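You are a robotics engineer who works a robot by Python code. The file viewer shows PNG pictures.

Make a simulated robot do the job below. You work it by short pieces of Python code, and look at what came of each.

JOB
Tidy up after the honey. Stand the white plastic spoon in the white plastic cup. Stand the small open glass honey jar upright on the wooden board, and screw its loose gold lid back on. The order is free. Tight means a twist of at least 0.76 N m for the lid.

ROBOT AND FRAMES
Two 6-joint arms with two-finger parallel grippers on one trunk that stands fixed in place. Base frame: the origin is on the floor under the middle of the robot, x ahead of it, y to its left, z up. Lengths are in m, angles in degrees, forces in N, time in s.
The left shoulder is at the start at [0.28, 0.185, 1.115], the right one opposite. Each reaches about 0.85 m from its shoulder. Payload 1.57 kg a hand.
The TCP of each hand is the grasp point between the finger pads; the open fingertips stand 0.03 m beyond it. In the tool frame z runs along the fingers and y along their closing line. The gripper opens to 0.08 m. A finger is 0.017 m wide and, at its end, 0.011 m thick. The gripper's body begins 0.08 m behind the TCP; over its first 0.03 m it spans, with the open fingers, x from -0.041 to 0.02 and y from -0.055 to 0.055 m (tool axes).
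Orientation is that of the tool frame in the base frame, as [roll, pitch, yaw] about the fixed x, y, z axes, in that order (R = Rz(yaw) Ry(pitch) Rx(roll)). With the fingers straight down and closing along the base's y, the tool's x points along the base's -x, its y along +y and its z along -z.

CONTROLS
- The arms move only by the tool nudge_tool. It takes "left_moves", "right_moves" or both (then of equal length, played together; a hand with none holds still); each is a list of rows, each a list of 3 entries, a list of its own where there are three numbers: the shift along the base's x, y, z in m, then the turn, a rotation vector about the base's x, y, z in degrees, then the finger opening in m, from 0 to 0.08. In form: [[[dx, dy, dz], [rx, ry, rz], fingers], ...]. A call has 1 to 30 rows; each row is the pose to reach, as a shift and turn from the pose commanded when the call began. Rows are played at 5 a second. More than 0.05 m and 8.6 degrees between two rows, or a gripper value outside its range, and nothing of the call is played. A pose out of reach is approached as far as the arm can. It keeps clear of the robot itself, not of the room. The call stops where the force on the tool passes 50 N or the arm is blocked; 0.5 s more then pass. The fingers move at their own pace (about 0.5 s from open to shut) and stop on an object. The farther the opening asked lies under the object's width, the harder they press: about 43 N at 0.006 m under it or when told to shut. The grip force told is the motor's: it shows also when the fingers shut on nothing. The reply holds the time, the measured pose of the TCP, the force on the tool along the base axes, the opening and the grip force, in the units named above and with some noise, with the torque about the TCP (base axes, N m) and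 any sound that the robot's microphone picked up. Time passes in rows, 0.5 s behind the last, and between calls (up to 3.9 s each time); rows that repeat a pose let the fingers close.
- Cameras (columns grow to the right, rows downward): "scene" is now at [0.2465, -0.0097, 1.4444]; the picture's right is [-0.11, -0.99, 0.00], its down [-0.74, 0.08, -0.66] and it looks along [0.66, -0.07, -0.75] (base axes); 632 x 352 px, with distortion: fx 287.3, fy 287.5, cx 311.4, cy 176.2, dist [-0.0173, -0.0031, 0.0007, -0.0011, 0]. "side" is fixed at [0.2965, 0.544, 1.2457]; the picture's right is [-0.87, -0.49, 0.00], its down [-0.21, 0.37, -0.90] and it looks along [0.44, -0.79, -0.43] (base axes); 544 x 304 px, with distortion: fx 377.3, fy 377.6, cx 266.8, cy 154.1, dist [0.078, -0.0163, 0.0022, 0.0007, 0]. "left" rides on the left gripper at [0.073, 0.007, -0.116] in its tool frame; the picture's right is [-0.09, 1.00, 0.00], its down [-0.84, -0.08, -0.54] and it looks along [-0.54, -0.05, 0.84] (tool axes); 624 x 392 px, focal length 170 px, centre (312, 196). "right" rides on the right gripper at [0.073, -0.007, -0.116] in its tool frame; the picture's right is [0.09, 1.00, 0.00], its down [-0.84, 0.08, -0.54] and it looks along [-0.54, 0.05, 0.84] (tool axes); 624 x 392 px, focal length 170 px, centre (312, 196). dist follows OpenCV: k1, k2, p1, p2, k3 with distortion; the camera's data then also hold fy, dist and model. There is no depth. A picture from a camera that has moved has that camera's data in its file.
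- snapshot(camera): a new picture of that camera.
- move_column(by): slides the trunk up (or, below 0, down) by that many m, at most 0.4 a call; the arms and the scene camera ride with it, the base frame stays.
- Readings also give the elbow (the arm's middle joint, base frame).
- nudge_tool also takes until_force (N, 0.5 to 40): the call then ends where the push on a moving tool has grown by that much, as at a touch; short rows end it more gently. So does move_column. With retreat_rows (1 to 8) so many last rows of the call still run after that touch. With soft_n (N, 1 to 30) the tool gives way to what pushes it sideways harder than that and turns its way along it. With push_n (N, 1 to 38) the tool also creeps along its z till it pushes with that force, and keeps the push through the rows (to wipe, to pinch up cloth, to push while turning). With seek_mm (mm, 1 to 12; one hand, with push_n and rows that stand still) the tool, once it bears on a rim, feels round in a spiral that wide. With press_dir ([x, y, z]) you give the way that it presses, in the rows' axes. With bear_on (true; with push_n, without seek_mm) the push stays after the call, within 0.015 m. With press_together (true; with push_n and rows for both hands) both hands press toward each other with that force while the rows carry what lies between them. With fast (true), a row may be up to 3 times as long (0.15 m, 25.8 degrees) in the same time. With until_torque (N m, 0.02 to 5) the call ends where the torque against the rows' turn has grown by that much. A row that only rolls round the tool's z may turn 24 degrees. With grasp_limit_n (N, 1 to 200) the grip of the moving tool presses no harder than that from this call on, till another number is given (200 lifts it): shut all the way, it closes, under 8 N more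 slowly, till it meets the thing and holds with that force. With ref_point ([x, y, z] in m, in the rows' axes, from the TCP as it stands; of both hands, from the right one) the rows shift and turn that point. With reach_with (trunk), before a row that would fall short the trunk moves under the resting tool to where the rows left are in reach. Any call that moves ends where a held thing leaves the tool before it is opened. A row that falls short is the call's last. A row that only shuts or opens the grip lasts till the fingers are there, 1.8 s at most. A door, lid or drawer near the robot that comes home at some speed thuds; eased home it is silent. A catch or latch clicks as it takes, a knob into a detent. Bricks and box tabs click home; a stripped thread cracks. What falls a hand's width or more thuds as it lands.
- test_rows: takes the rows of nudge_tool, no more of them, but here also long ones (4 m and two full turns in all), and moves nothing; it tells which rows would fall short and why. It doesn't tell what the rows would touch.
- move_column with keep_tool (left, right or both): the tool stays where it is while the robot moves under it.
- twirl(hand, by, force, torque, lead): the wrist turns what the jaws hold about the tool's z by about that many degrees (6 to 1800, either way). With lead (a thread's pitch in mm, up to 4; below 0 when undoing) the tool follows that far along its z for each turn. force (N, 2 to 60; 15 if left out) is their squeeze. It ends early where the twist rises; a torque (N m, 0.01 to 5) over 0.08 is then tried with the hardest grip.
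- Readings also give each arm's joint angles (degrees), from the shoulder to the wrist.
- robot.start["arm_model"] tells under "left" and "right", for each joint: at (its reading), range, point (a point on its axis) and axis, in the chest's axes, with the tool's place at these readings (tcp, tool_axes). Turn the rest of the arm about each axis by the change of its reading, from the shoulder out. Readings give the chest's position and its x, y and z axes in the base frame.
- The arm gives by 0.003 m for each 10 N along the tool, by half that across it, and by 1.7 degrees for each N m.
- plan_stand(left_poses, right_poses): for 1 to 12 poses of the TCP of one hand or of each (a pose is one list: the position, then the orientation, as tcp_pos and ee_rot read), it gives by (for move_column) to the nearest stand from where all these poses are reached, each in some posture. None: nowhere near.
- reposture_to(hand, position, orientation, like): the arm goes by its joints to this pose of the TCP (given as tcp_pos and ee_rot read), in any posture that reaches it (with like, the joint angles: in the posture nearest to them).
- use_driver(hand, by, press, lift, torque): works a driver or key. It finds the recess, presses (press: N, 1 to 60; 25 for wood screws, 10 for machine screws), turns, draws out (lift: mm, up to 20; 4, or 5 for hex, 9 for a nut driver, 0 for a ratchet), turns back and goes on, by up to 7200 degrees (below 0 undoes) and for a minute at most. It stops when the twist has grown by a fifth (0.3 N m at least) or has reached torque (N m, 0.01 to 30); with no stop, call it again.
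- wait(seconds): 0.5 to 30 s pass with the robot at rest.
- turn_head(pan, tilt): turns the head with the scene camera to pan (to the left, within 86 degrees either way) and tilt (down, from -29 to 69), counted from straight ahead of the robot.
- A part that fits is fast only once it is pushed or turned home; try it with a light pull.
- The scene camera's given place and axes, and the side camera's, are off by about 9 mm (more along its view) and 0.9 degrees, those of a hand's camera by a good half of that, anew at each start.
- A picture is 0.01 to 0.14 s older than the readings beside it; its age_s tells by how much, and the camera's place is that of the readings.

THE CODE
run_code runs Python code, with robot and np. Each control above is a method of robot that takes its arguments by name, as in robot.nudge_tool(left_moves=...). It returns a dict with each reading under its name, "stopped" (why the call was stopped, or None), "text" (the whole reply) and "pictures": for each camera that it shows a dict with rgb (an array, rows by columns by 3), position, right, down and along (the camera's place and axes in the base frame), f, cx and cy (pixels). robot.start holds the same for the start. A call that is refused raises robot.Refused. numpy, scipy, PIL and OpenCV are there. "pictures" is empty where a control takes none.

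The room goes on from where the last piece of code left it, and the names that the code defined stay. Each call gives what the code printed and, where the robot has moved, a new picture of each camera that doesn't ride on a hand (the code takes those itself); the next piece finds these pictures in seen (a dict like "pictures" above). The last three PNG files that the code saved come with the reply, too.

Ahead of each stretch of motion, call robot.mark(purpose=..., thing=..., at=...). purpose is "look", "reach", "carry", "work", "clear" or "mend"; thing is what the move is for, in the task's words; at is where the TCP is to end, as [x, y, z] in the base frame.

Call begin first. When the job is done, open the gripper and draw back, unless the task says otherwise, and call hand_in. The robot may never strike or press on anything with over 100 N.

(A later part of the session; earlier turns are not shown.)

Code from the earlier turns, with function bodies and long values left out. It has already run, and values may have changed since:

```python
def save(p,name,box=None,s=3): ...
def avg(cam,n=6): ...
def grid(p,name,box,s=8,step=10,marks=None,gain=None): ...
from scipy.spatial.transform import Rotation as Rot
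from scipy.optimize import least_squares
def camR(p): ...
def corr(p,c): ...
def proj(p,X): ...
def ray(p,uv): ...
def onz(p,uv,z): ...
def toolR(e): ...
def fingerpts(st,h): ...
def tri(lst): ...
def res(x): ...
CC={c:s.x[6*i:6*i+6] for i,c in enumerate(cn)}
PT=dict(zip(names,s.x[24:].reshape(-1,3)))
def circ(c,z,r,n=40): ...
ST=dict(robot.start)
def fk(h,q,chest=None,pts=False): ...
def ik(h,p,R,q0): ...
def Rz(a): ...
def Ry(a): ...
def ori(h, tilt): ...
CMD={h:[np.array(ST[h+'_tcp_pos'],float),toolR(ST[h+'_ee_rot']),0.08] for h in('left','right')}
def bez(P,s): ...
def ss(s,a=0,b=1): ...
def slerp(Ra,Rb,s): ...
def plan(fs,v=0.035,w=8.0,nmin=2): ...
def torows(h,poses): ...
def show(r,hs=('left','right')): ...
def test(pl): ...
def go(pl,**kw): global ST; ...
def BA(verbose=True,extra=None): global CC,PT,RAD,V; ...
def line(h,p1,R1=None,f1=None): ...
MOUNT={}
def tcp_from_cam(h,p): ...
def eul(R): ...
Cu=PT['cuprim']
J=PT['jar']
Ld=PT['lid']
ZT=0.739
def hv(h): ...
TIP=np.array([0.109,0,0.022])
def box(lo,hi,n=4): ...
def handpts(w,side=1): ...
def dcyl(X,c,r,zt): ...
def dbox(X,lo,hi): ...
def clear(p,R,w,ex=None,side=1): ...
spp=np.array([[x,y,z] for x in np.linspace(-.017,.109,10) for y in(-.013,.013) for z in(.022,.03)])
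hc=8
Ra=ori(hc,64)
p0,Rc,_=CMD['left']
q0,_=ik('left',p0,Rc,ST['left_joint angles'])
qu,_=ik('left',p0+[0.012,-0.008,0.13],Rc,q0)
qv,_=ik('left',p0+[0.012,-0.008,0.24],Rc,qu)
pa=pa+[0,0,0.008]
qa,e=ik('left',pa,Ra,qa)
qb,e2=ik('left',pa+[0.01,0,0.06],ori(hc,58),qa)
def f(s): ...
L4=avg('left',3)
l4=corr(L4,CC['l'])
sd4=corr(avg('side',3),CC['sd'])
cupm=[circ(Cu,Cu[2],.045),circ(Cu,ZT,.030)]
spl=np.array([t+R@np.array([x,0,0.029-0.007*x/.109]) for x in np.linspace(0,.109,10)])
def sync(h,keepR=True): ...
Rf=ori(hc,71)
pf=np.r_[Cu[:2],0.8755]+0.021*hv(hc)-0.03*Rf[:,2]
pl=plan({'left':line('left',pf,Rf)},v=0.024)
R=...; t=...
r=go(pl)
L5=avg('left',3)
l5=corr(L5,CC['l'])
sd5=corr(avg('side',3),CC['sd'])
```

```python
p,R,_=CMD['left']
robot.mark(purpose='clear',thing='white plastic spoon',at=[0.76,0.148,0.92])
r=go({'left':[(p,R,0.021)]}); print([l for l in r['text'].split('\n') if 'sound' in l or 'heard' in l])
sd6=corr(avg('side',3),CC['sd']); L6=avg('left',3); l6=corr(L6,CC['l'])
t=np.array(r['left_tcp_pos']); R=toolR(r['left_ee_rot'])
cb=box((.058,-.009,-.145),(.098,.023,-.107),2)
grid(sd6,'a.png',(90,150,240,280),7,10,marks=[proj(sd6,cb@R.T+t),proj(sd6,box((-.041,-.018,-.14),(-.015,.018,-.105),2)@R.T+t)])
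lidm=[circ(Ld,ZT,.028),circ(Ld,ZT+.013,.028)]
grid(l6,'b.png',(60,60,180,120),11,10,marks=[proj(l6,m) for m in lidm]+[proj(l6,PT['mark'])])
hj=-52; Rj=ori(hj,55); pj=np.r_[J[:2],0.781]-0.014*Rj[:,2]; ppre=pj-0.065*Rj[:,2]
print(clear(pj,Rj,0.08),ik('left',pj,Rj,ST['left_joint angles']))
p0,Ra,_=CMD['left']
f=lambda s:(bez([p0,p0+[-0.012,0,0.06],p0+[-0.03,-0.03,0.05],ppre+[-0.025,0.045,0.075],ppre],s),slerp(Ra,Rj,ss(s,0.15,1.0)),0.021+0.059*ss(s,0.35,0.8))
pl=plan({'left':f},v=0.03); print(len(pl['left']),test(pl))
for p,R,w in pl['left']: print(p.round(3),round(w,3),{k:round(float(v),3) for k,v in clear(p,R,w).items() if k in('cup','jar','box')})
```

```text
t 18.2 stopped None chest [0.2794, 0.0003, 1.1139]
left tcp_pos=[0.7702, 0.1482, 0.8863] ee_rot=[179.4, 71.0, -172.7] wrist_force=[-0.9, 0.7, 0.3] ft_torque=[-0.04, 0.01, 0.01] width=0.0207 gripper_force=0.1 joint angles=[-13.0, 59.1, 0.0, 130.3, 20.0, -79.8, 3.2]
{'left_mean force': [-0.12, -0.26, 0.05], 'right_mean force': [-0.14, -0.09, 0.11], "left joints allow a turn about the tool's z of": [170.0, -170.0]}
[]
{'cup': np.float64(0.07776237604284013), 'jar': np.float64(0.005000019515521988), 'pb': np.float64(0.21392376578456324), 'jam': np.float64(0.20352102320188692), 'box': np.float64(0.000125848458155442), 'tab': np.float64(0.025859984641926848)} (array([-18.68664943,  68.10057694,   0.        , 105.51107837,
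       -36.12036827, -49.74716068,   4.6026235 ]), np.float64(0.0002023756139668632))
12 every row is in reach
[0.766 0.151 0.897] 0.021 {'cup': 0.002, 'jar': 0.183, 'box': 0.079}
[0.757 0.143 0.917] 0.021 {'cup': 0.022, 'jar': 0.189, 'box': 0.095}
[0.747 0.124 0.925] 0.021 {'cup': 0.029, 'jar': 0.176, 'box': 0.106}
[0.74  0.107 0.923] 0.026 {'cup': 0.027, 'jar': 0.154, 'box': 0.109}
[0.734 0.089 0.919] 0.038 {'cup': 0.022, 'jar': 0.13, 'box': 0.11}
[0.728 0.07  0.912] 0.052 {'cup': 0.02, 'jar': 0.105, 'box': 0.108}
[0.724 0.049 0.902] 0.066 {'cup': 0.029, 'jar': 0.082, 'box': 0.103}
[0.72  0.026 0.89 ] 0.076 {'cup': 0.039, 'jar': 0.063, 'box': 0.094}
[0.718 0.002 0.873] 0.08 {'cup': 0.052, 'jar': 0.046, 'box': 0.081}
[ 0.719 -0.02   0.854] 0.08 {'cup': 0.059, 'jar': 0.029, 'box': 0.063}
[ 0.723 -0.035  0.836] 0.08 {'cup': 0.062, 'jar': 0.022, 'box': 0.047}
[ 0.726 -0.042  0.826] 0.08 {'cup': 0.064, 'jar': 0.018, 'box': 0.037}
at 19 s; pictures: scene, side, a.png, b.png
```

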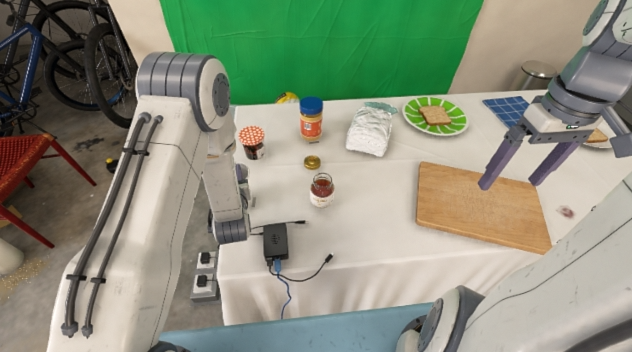

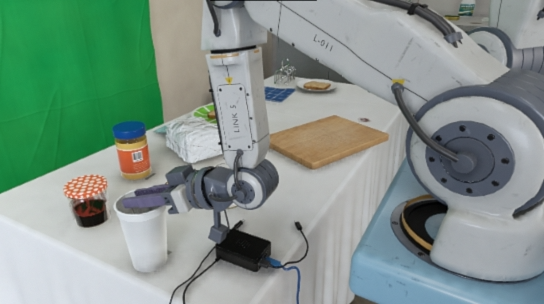

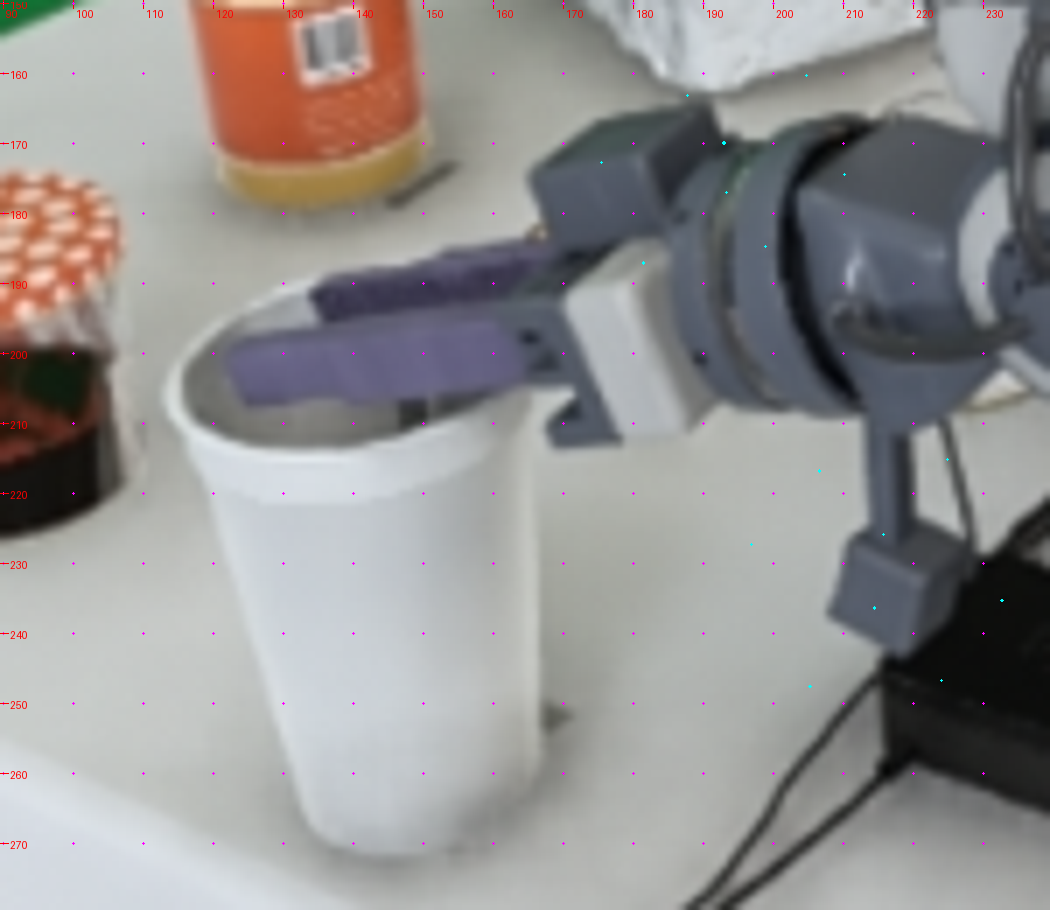

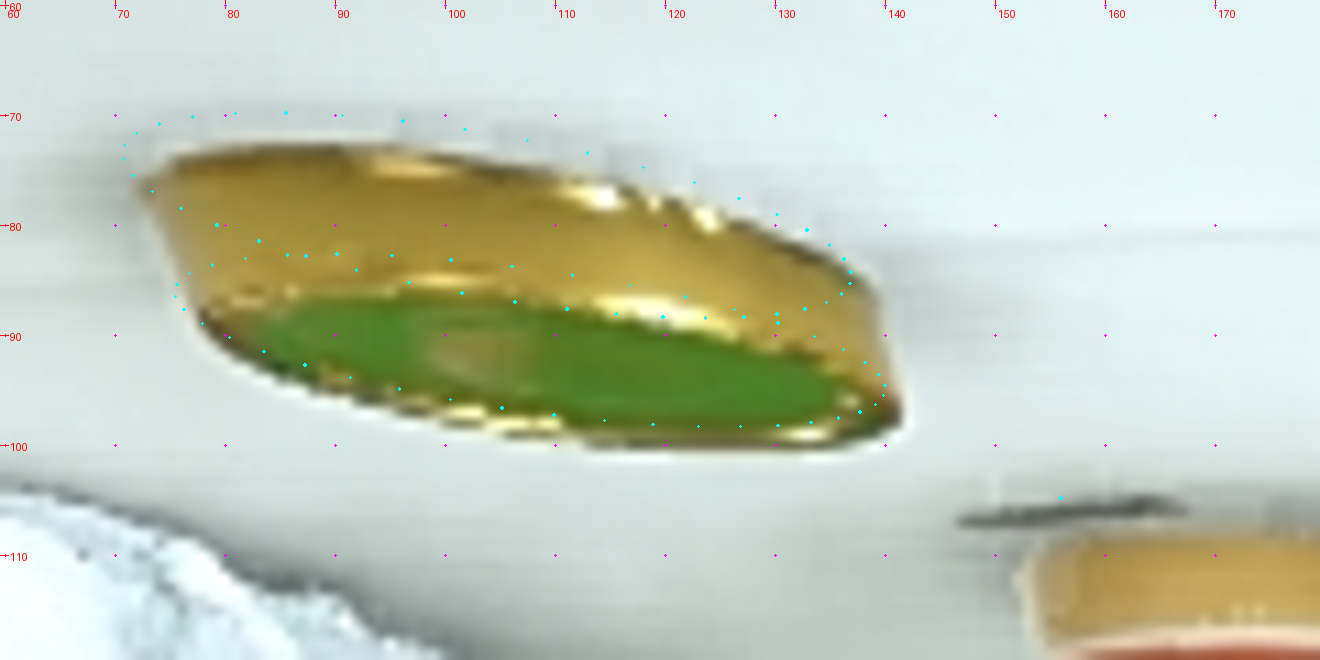

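```python
def handpts(w,side=1):
    o=[box((-.015,-.043,-.12),(.02,.043,-.08),6),box((-.041,-.02,-.12),(0,.02,-.08)),box((.065,.007*side-.013,-.14),(.09,.007*side+.013,-.112)),box((.03,-.01,-.16),(.085,.02,-.13),3)]
    for s in(1,-1):
        o+=[box((-.0085,s*w/2,0),(.0085,s*(w/2+.011),.03)),np.array([[x,s*y,z] for x in(-.01,.01) for y in(w/2,w/2+.015) for z in np.linspace(-.1,0,21)])]
    o+=[circ((0,0),z,.038,16) for z in(-.13,-.16,-.19,-.22,-.26)]
    return np.concatenate(o)
hj=-55; Rj=ori(hj,58); pj=np.r_[J[:2],0.784]-0.019*Rj[:,2]; ppre=pj-0.06*Rj[:,2]
print(clear(pj,Rj,0.08))
sync('left')
p0,Ra,_=CMD['left']
f=lambda s:(bez([p0,p0+[-0.012,0,0.06],p0+[-0.03,-0.03,0.05],ppre+[-0.025,0.045,0.075],ppre],s),slerp(Ra,Rj,ss(s,0.15,1.0)),0.021+0.059*ss(s,0.35,0.8))
pl=plan({'left':f},v=0.03); print(len(pl['left']),test(pl))
robot.mark(purpose='reach',thing='small open glass honey jar',at=pj.round(4).tolist())
r=go(pl); print(CMD['left'][0],eul(Rj))
L7=avg('left',3); l7=corr(L7,CC['l']); SD7=avg('side'); sd7=corr(SD7,CC['sd']); SC7=avg('scene'); sc7=corr(SC7,CC['sc']); ST7=r
jm=[circ(J,J[2],.027),circ(J,ZT+.004,.034),circ(J,0.803,.034)]
grid(l7,'a.png',(180,0,420,220),5,10,marks=[proj(l7,m) for m in jm])
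grid(sd7,'b.png',(90,110,290,280),6,10,marks=[proj(sd7,fingerpts(r,'left'))])
grid(sc7,'c.png',(200,130,360,260),7,10,marks=[proj(sc7,fingerpts(r,'left'))])
```

```text
{'cup': np.float64(0.06931772802469983), 'jar': np.float64(0.005005336122269902), 'pb': np.float64(0.21551428708591674), 'jam': np.float64(0.20158123204645378), 'box': np.float64(0.007095094960471449), 'tab': np.float64(0.03196247927610518)}
sync left [ 2.  -2.2  0.8]
13 every row is in reach
t 22.1 stopped None chest [0.2794, 0.0003, 1.1139]
left tcp_pos=[0.7265, -0.0366, 0.8235] ee_rot=[-179.9, 58.1, 124.7] wrist_force=[0.2, 0.2, -0.5] ft_torque=[-0.03, 0.0, 0.02] width=0.0781 gripper_force=0.0 joint angles=[-10.8, 62.6, 0.0, 117.3, -44.7, -58.0, 0.1]
{"left joints allow a turn about the tool's z of": [170.0, -170.0]}
[ 0.72692731 -0.03773784  0.82586362] [180.  58. 125.]
at 22 s; pictures: scene, side, a.png, b.png, c.png
```

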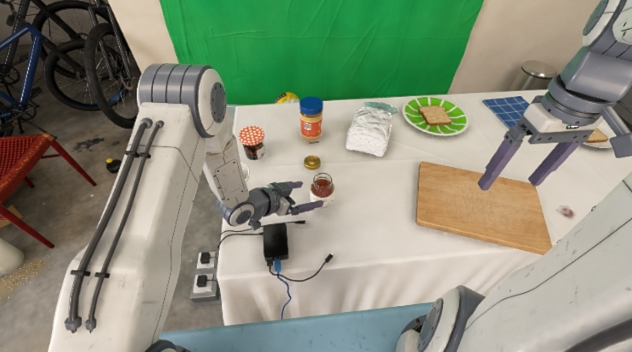

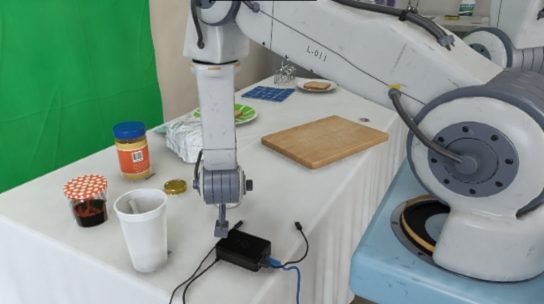

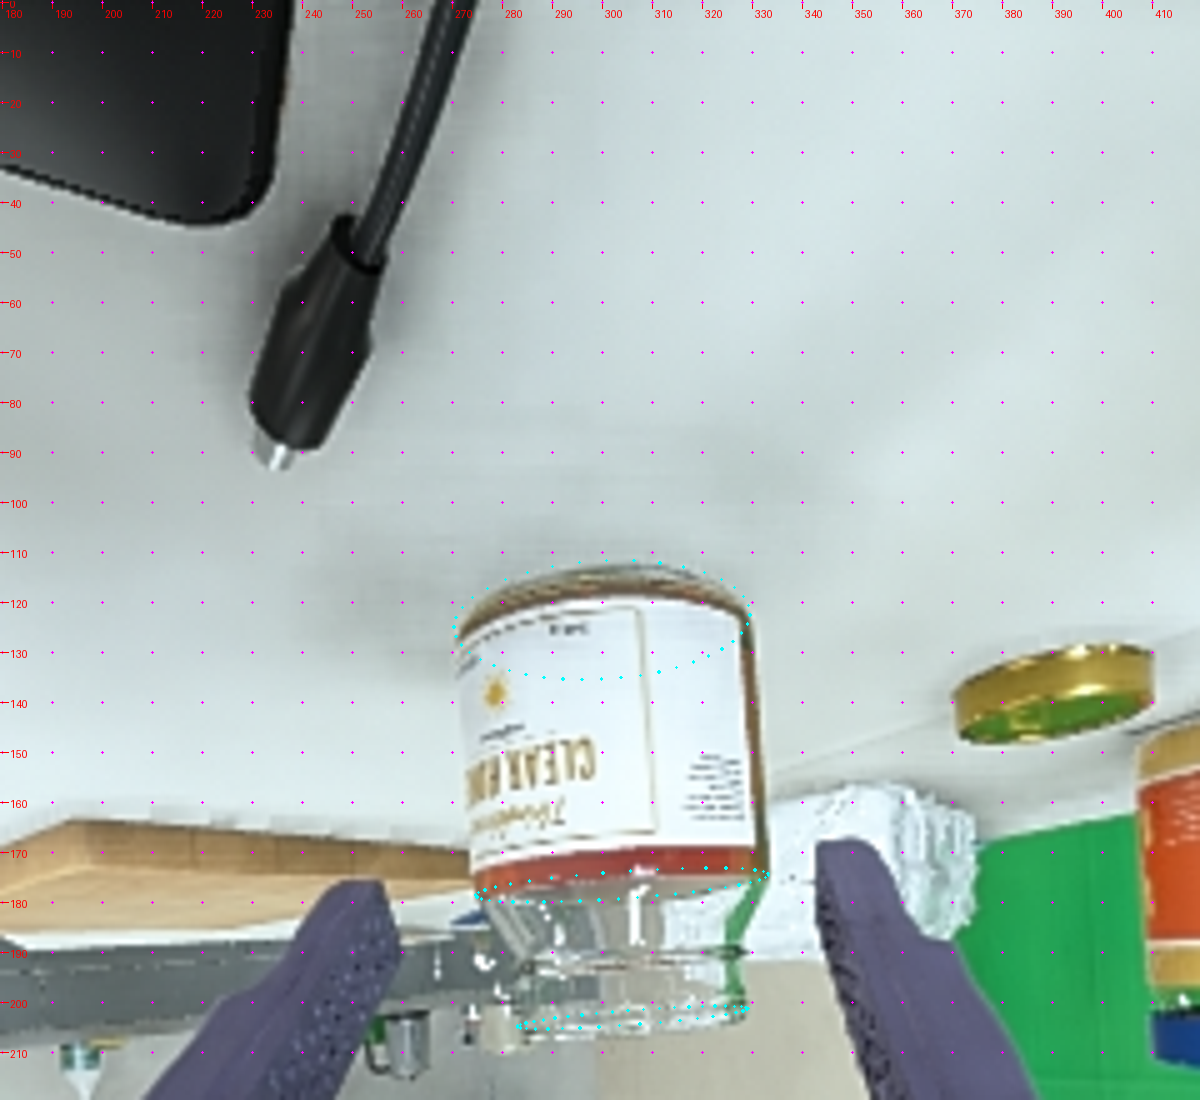

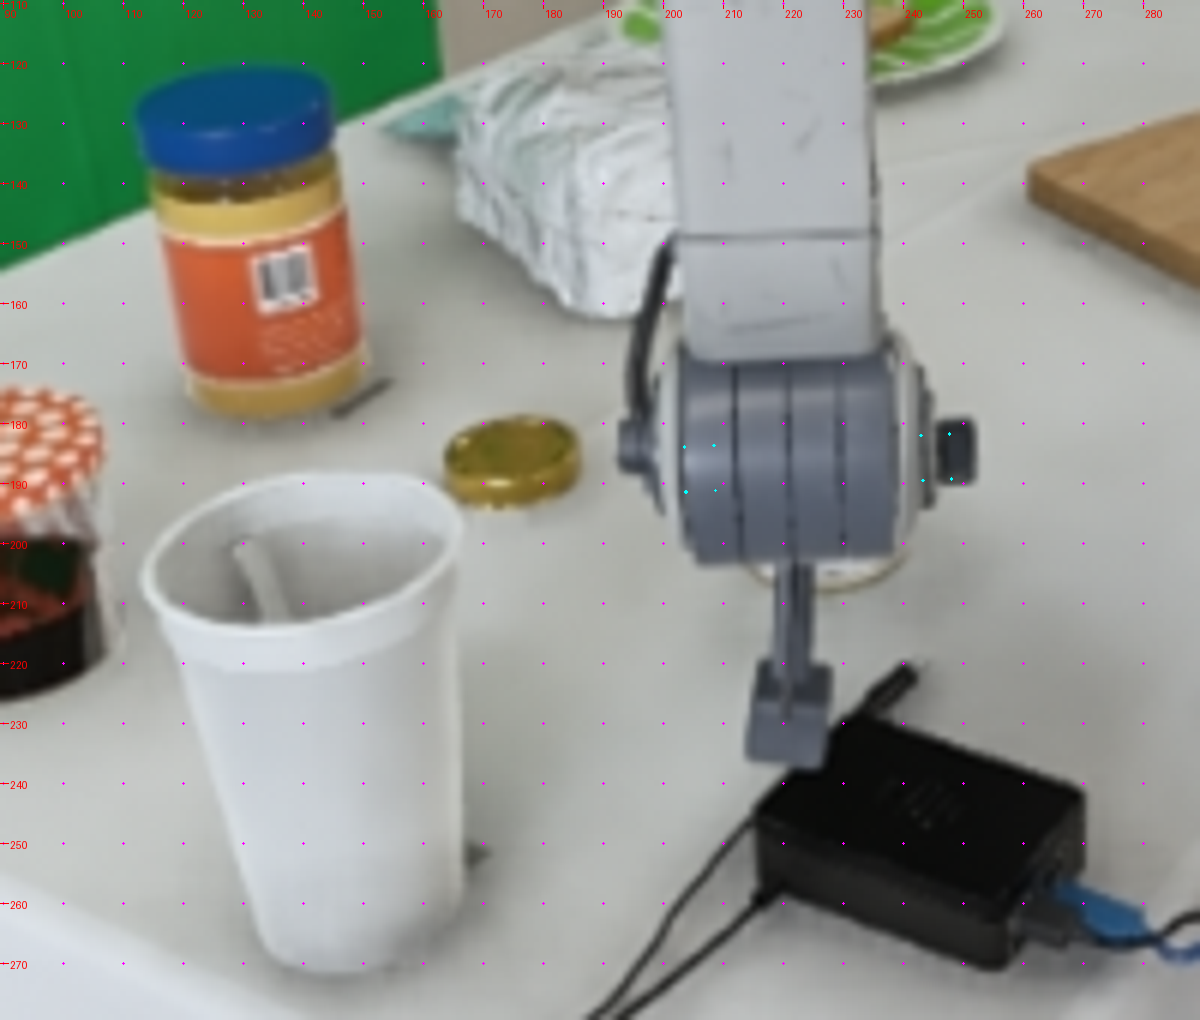

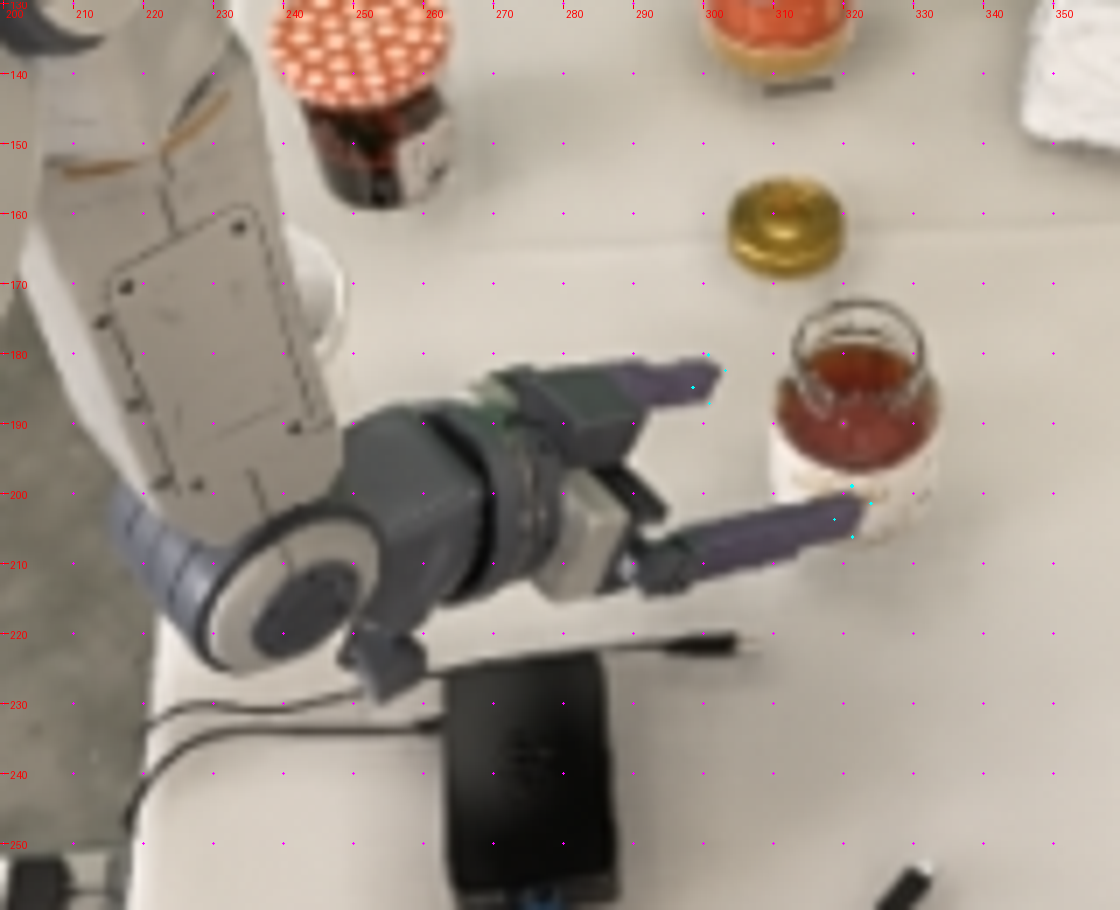

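```python
def fitmount(h,c,data):
    # tool origin in the corrected camera's frame, from fingertip corners
    Rm=MOUNT[h][1]@Rot.from_rotvec(CC[c][3:]).as_matrix()
    def res(t):
        p=dict(position=t,right=Rm[:,0],down=Rm[:,1],along=Rm[:,2],f=170.5,cx=312,cy=196)
        return np.r_[np.concatenate([proj(p,X)[0]-uv for X,uv in data]),(t-t0)/0.003]
    t0=MOUNT[h][0]+MOUNT[h][1]@CC[c][:3]
    s=least_squares(res,t0); print(h,t0.round(4),s.x.round(4),np.abs(s.fun).max().round(2)); return s.x,Rm
dl=[((.0085,.04005,.03),(343.7,167.3)),((-.0085,-.04005,.03),(259.2,190.3)),((.0085,-.04005,.03),(255,175.5)),((.0085,.01575,.03),(316.2,169.3)),((.0085,-.01575,.03),(280.8,173.2)),((-.0085,-.01575,.03),(283.8,187.7)),((.0085,.03905,.03),(342.7,167.7)),((.0085,-.03905,.03),(256.2,175.5))]
M2={'left':fitmount('left','l',dl)}
def toolcam(h,p):
    t,Rm=M2[h]; q=dict(p); q.update(position=t,right=Rm[:,0],down=Rm[:,1],along=Rm[:,2]); return q
def tool_of(h,pc):
    t,Rm=M2[h]; R=camR(pc)@Rm.T; return pc['position']-R@t,R
t,R=tool_of('left',l7); print(t.round(4),eul(R),(R.T@(np.r_[J[:2],0.784]-t)).round(4))
sync('left'); CMD['left'][0]=(CMD['left'][0]+t)/2
print(CMD['left'][0])
r=go(plan({'left':line('left',pj+[0,0,0.001],Rj,0.08)},v=0.018))
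L8=avg('left',3); l8=corr(L8,CC['l']); sc8=corr(avg('scene',3),CC['sc'])
t,R=tool_of('left',l8); print(t.round(4),eul(R),(R.T@(np.r_[J[:2],0.784]-t)).round(4))
grid(l8,'a.png',(180,70,420,290),5,10,marks=[proj(l8,m) for m in jm])
grid(sc8,'c.png',(240,140,360,240),9,10)
```

```text
left [ 0.0727  0.0165 -0.1113] [ 0.0727  0.0175 -0.1099] 1.08
[ 0.7261 -0.0366  0.8248] [-179.72   58.1   124.77] [-0.0015  0.0007  0.0796]
sync left [-0.9  1.2 -2.4]
[ 0.72608321 -0.03657213  0.82416611]
t 23.6 stopped None chest [0.2794, 0.0003, 1.1139]
left tcp_pos=[0.7565, -0.0794, 0.7955] ee_rot=[-179.8, 58.1, 124.7] wrist_force=[0.2, 0.1, -0.6] ft_torque=[0.01, 0.01, 0.03] width=0.0781 gripper_force=0.1 joint angles=[-16.2, 68.6, 0.0, 105.7, -41.8, -53.8, 4.5]
{"left joints allow a turn about the tool's z of": [170.0, -160.0]}
[ 0.7551 -0.0803  0.7968] [-179.99   58.02  124.52] [0.0024 0.0015 0.0203]
at 24 s; pictures: scene, side, a.png, c.png
```

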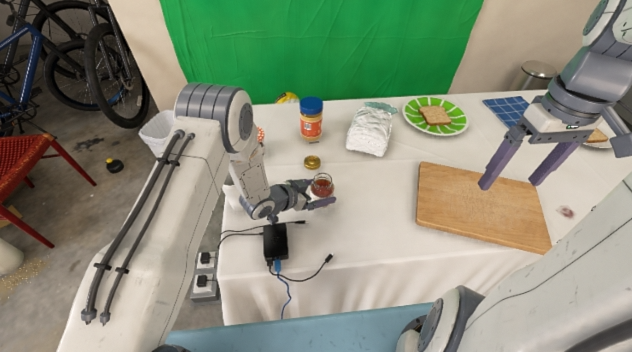

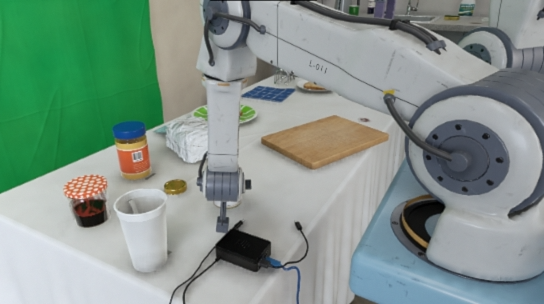

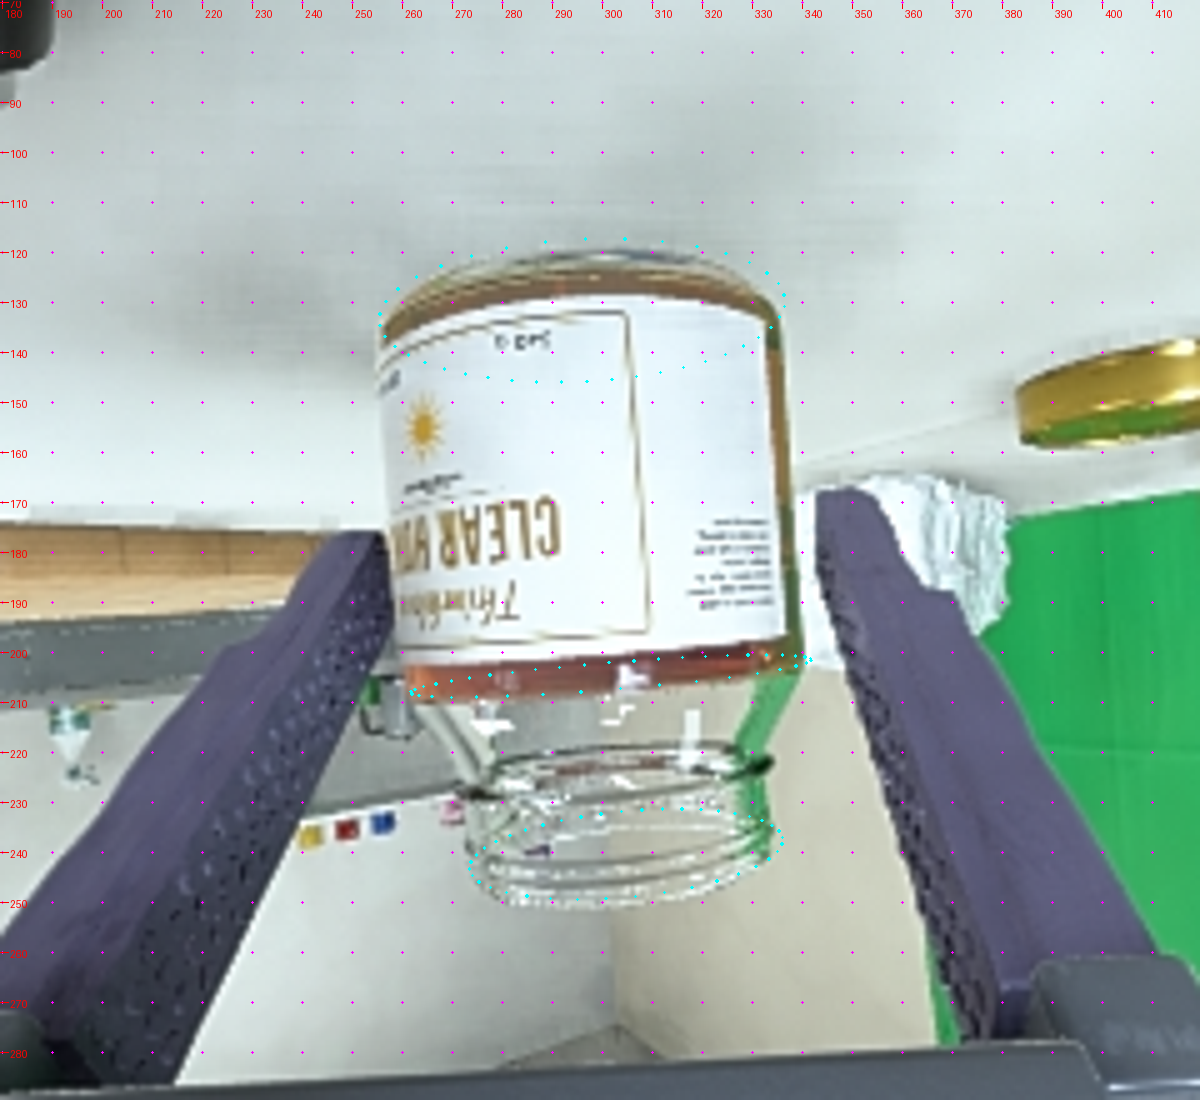

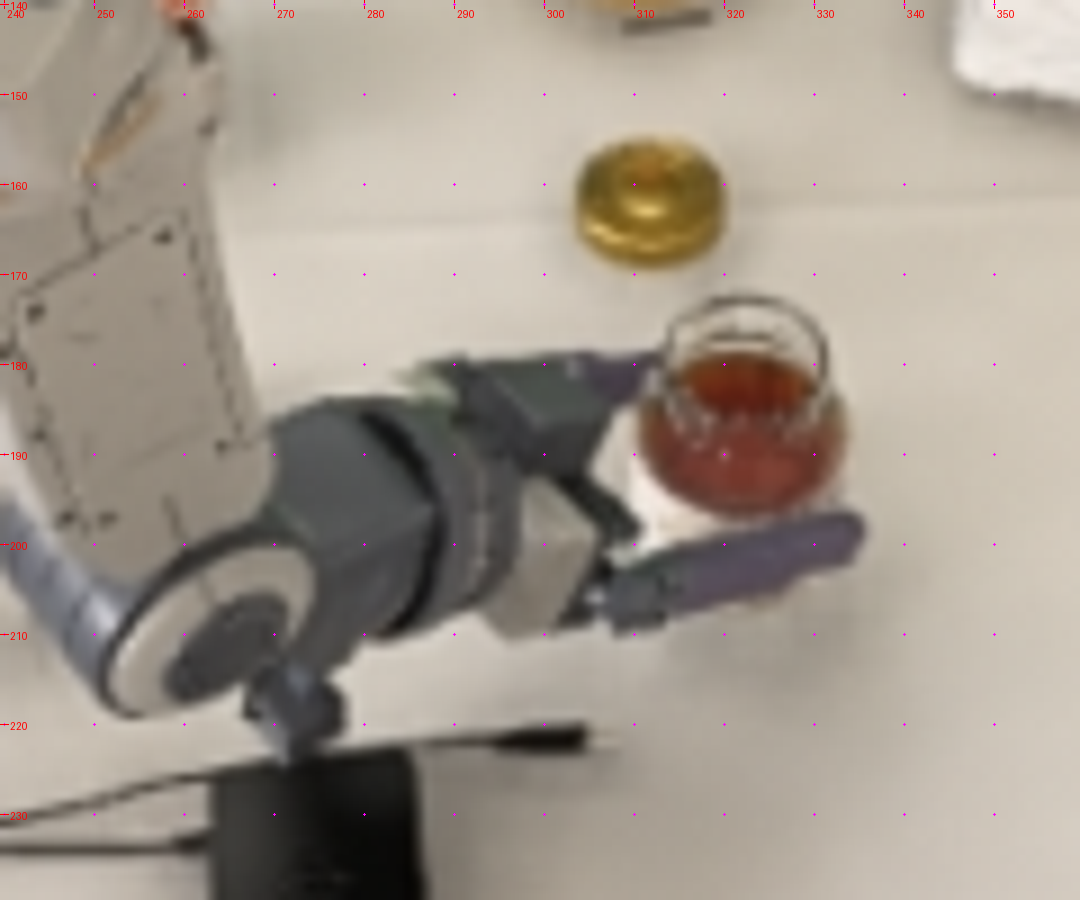

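```python
p,R,_=CMD['left']
r=go({'left':[(p,R,0.0)]},grasp_limit_n=45)
L9=avg('left'); l9=corr(L9,CC['l']); SC9=avg('scene'); sc9=corr(SC9,CC['sc'])
t,R=tool_of('left',l9); print(t.round(4),eul(R))
grid(l9,'a.png',(220,100,440,270),6,10,marks=[proj(l9,m) for m in jm+lidm])
hl=170; Rl=ori(hl,-11); pl_=np.r_[Ld[:2],ZT+0.0065]; 
GL=0.0260  # lid centre along tool z
plid=pl_-GL*Rl[:,2]; print(plid,(handpts(0.06,-1)@Rl.T+plid)[:,2].min()-ZT)
print(ik('right',plid,Rl,[-10,80,0,40,0,50,-160]))
prel=plid+[-0.008,0,0.05]
p0,Ra,_=CMD['right']
f=lambda s:(bez([p0,[0.70,-0.27,1.11],[0.885,-0.085,1.02],prel],s),ori(hl*min(1,s/0.95),-11*ss(s,0.45,0.95)),0.08)
pl=plan({'right':f},w=8.3); print(len(pl['right']),test(pl)); print(test({'right':pl['right']+[(plid,Rl,0.08)]}))
q=ST['right_joint angles']; eL=fk('left',ST['left_joint angles'],pts=True)[2][3]
for p,R,w in pl['right']:
    q,e=ik('right',p,R,q); print(p.round(3),q.round(0),round(e,1),np.linalg.norm(fk('right',q,pts=True)[2][3]-eL).round(3),{k:round(float(v),3) for k,v in clear(p,R,w,side=-1).items() if k in('pb','jar')})
```

```text
t 24.5 stopped None chest [0.2794, 0.0003, 1.114]
left tcp_pos=[0.7568, -0.0795, 0.7955] ee_rot=[-179.7, 58.1, 124.8] wrist_force=[-1.1, 0.4, 0.4] ft_torque=[0.02, 0.0, -0.01] width=0.0689 gripper_force=43.4 joint angles=[-16.2, 68.7, 0.0, 105.7, -41.8, -53.7, 4.6]
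{'left_mean force': [-0.12, -0.03, 0.72], 'right_mean force': [0.02, -0.07, 0.28], "left joints allow a turn about the tool's z of": [170.0, -160.0]}
[ 0.7553 -0.0804  0.7968] [-179.91   58.02  124.62]
[ 0.9149357  -0.07862862  0.77102231] 0.0009516148055086493
(array([ -10.83003695,   86.76468231,    0.        ,   31.22095399,
         -4.95123221,   51.82601145, -156.45766415]), np.float64(9.47762604544639e-05))
24 every row is in reach
every row is in reach
[ 0.518 -0.357  1.12 ] [ 36.  -3.   0. 120.  -0.  63. -39.] 0.0 0.479 {'jar': 0.385, 'pb': 0.586}
[ 0.539 -0.346  1.119] [ 32.  -1.   0. 118.  -0.  63. -41.] 0.0 0.476 {'jar': 0.37, 'pb': 0.569}
[ 0.564 -0.332  1.116] [ 27.   2.   0. 115.  -0.  63. -45.] 0.0 0.469 {'jar': 0.352, 'pb': 0.548}
[ 0.589 -0.318  1.112] [ 23.   5.   0. 113.  -0.  63. -49.] 0.0 0.461 {'jar': 0.334, 'pb': 0.525}
[ 0.614 -0.302  1.106] [ 19.   8.   0. 110.  -0.  62. -53.] 0.0 0.451 {'jar': 0.316, 'pb': 0.491}
[ 0.638 -0.287  1.1  ] [ 16.  11.   0. 107.  -0.  62. -57.] 0.0 0.438 {'jar': 0.298, 'pb': 0.456}
[ 0.662 -0.271  1.093] [ 13.  15.   0. 103.  -0.  62. -62.] 0.0 0.425 {'jar': 0.279, 'pb': 0.421}
[ 0.685 -0.254  1.085] [ 10.  18.   0.  99.  -0.  62. -67.] 0.0 0.41 {'jar': 0.26, 'pb': 0.387}
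[ 0.707 -0.238  1.076] [  7.  22.   0.  96.  -0.  62. -72.] 0.0 0.394 {'jar': 0.242, 'pb': 0.354}
[ 0.729 -0.221  1.066] [  5.  26.   0.  91.  -0.  63. -78.] 0.0 0.376 {'jar': 0.224, 'pb': 0.322}
[ 0.75  -0.205  1.055] [  2.  30.   0.  87.  -0.  63. -83.] 0.0 0.359 {'jar': 0.206, 'pb': 0.291}
[ 0.77  -0.189  1.042] [  0.  34.   0.  82.  -0.  63. -89.] 0.0 0.34 {'jar': 0.188, 'pb': 0.262}
[ 0.789 -0.174  1.029] [ -2.  38.   0.  78.  -1.  64. -95.] 0.0 0.321 {'jar': 0.171, 'pb': 0.235}
[ 0.807 -0.159  1.015] [  -4.   42.    0.   73.   -2.   64. -100.] 0.0 0.303 {'jar': 0.154, 'pb': 0.21}
[ 0.823 -0.146  0.999] [  -5.   46.    0.   69.   -3.   64. -106.] 0.0 0.285 {'jar': 0.138, 'pb': 0.185}
[ 0.838 -0.133  0.983] [  -7.   50.    0.   65.   -5.   63. -111.] 0.0 0.268 {'jar': 0.122, 'pb': 0.163}
[ 0.852 -0.121  0.965] [  -8.   54.    0.   62.   -6.   62. -117.] 0.0 0.254 {'jar': 0.106, 'pb': 0.143}
[ 0.865 -0.11   0.946] [  -9.   57.    0.   59.   -7.   60. -123.] 0.0 0.241 {'jar': 0.093, 'pb': 0.127}
[ 0.876 -0.101  0.926] [ -10.   60.    0.   57.   -7.   58. -130.] 0.0 0.232 {'jar': 0.083, 'pb': 0.117}
[ 0.886 -0.093  0.905] [ -11.   63.    0.   55.   -8.   55. -137.] 0.0 0.225 {'jar': 0.079, 'pb': 0.112}
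[ 0.894 -0.087  0.882] [ -11.   66.    0.   53.   -7.   52. -145.] 0.0 0.221 {'jar': 0.083, 'pb': 0.113}
[ 0.901 -0.082  0.858] [ -11.   70.    0.   50.   -6.   50. -153.] 0.0 0.22 {'jar': 0.088, 'pb': 0.114}
[ 0.905 -0.079  0.834] [ -11.   74.    0.   47.   -5.   49. -156.] 0.0 0.221 {'jar': 0.085, 'pb': 0.102}
[ 0.907 -0.079  0.821] [ -11.   76.    0.   45.   -5.   49. -156.] 0.0 0.223 {'jar': 0.075, 'pb': 0.091}
at 25 s; pictures: scene, side, a.png
```

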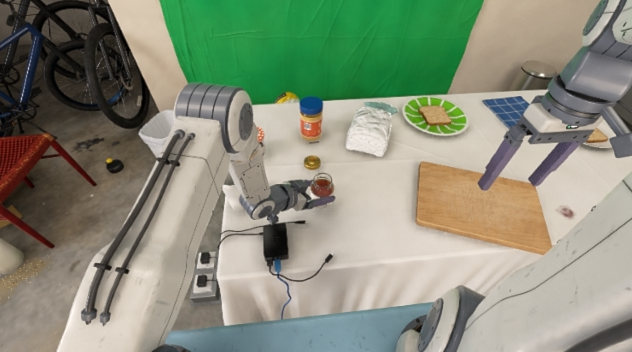

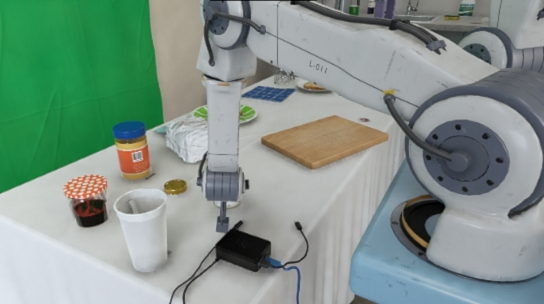

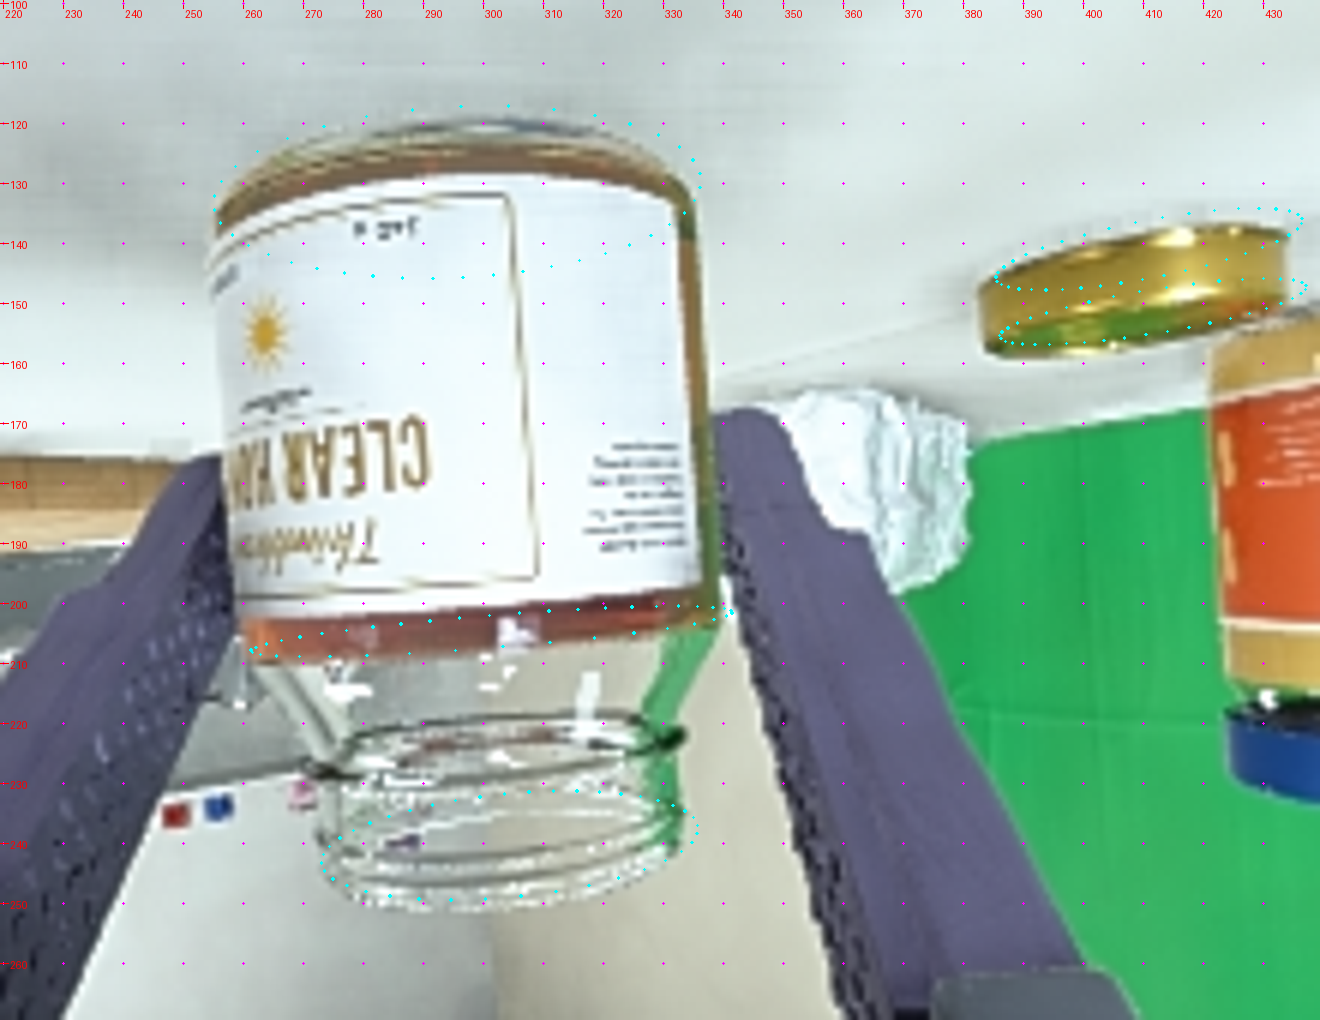

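```python
hl=174; Rl=ori(hl,-11); plid=pl_-GL*Rl[:,2]; prel=plid+[-0.008,0,0.045]
f=lambda s:(bez([p0,[0.70,-0.27,1.11],[0.885,-0.085,1.02],prel],s),ori(hl*min(1,s/0.95),-11*ss(s,0.45,0.95)),0.08)
pl=plan({'right':f},w=8.3); print(len(pl['right']),test({'right':pl['right']+[(plid,Rl,0.08)]}))
robot.mark(purpose='reach',thing='gold lid',at=plid.round(4).tolist())
r=go(pl); print(prel,eul(Rl)); ST10=r
R10=avg('right'); r10=corr(R10,CC['r']); L10=avg('left'); l10=corr(L10,CC['l']); SD10=avg('side'); sd10=corr(SD10,CC['sd']); SC10=avg('scene'); sc10=corr(SC10,CC['sc'])
F=fingerpts(r,'right')
grid(r10,'a.png',(220,100,420,290),6,10,marks=[proj(r10,m) for m in jm+lidm+[F]])
grid(l10,'b.png',(340,120,500,260),7,10,marks=[proj(l10,m) for m in lidm+[F]])
grid(sd10,'c.png',(130,120,220,210),10,10,marks=[proj(sd10,m) for m in lidm+[F]])
```

```text
24 every row is in reach
t 29.9 stopped None chest [0.2794, 0.0003, 1.114]
right tcp_pos=[0.9069, -0.0774, 0.8137] ee_rot=[179.8, -10.7, -6.1] wrist_force=[0.3, -0.8, -0.3] ft_torque=[0.01, 0.0, 0.02] width=0.08 gripper_force=0.2 joint angles=[-11.0, 76.7, 0.0, 44.2, -4.4, 49.0, -160.3]
{"right joints allow a turn about the tool's z of": [330.0, -10.0]}
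[ 0.90688751 -0.07897153  0.81602231] [180. -11.  -6.]
at 30 s; pictures: scene, side, a.png, b.png, c.png
```

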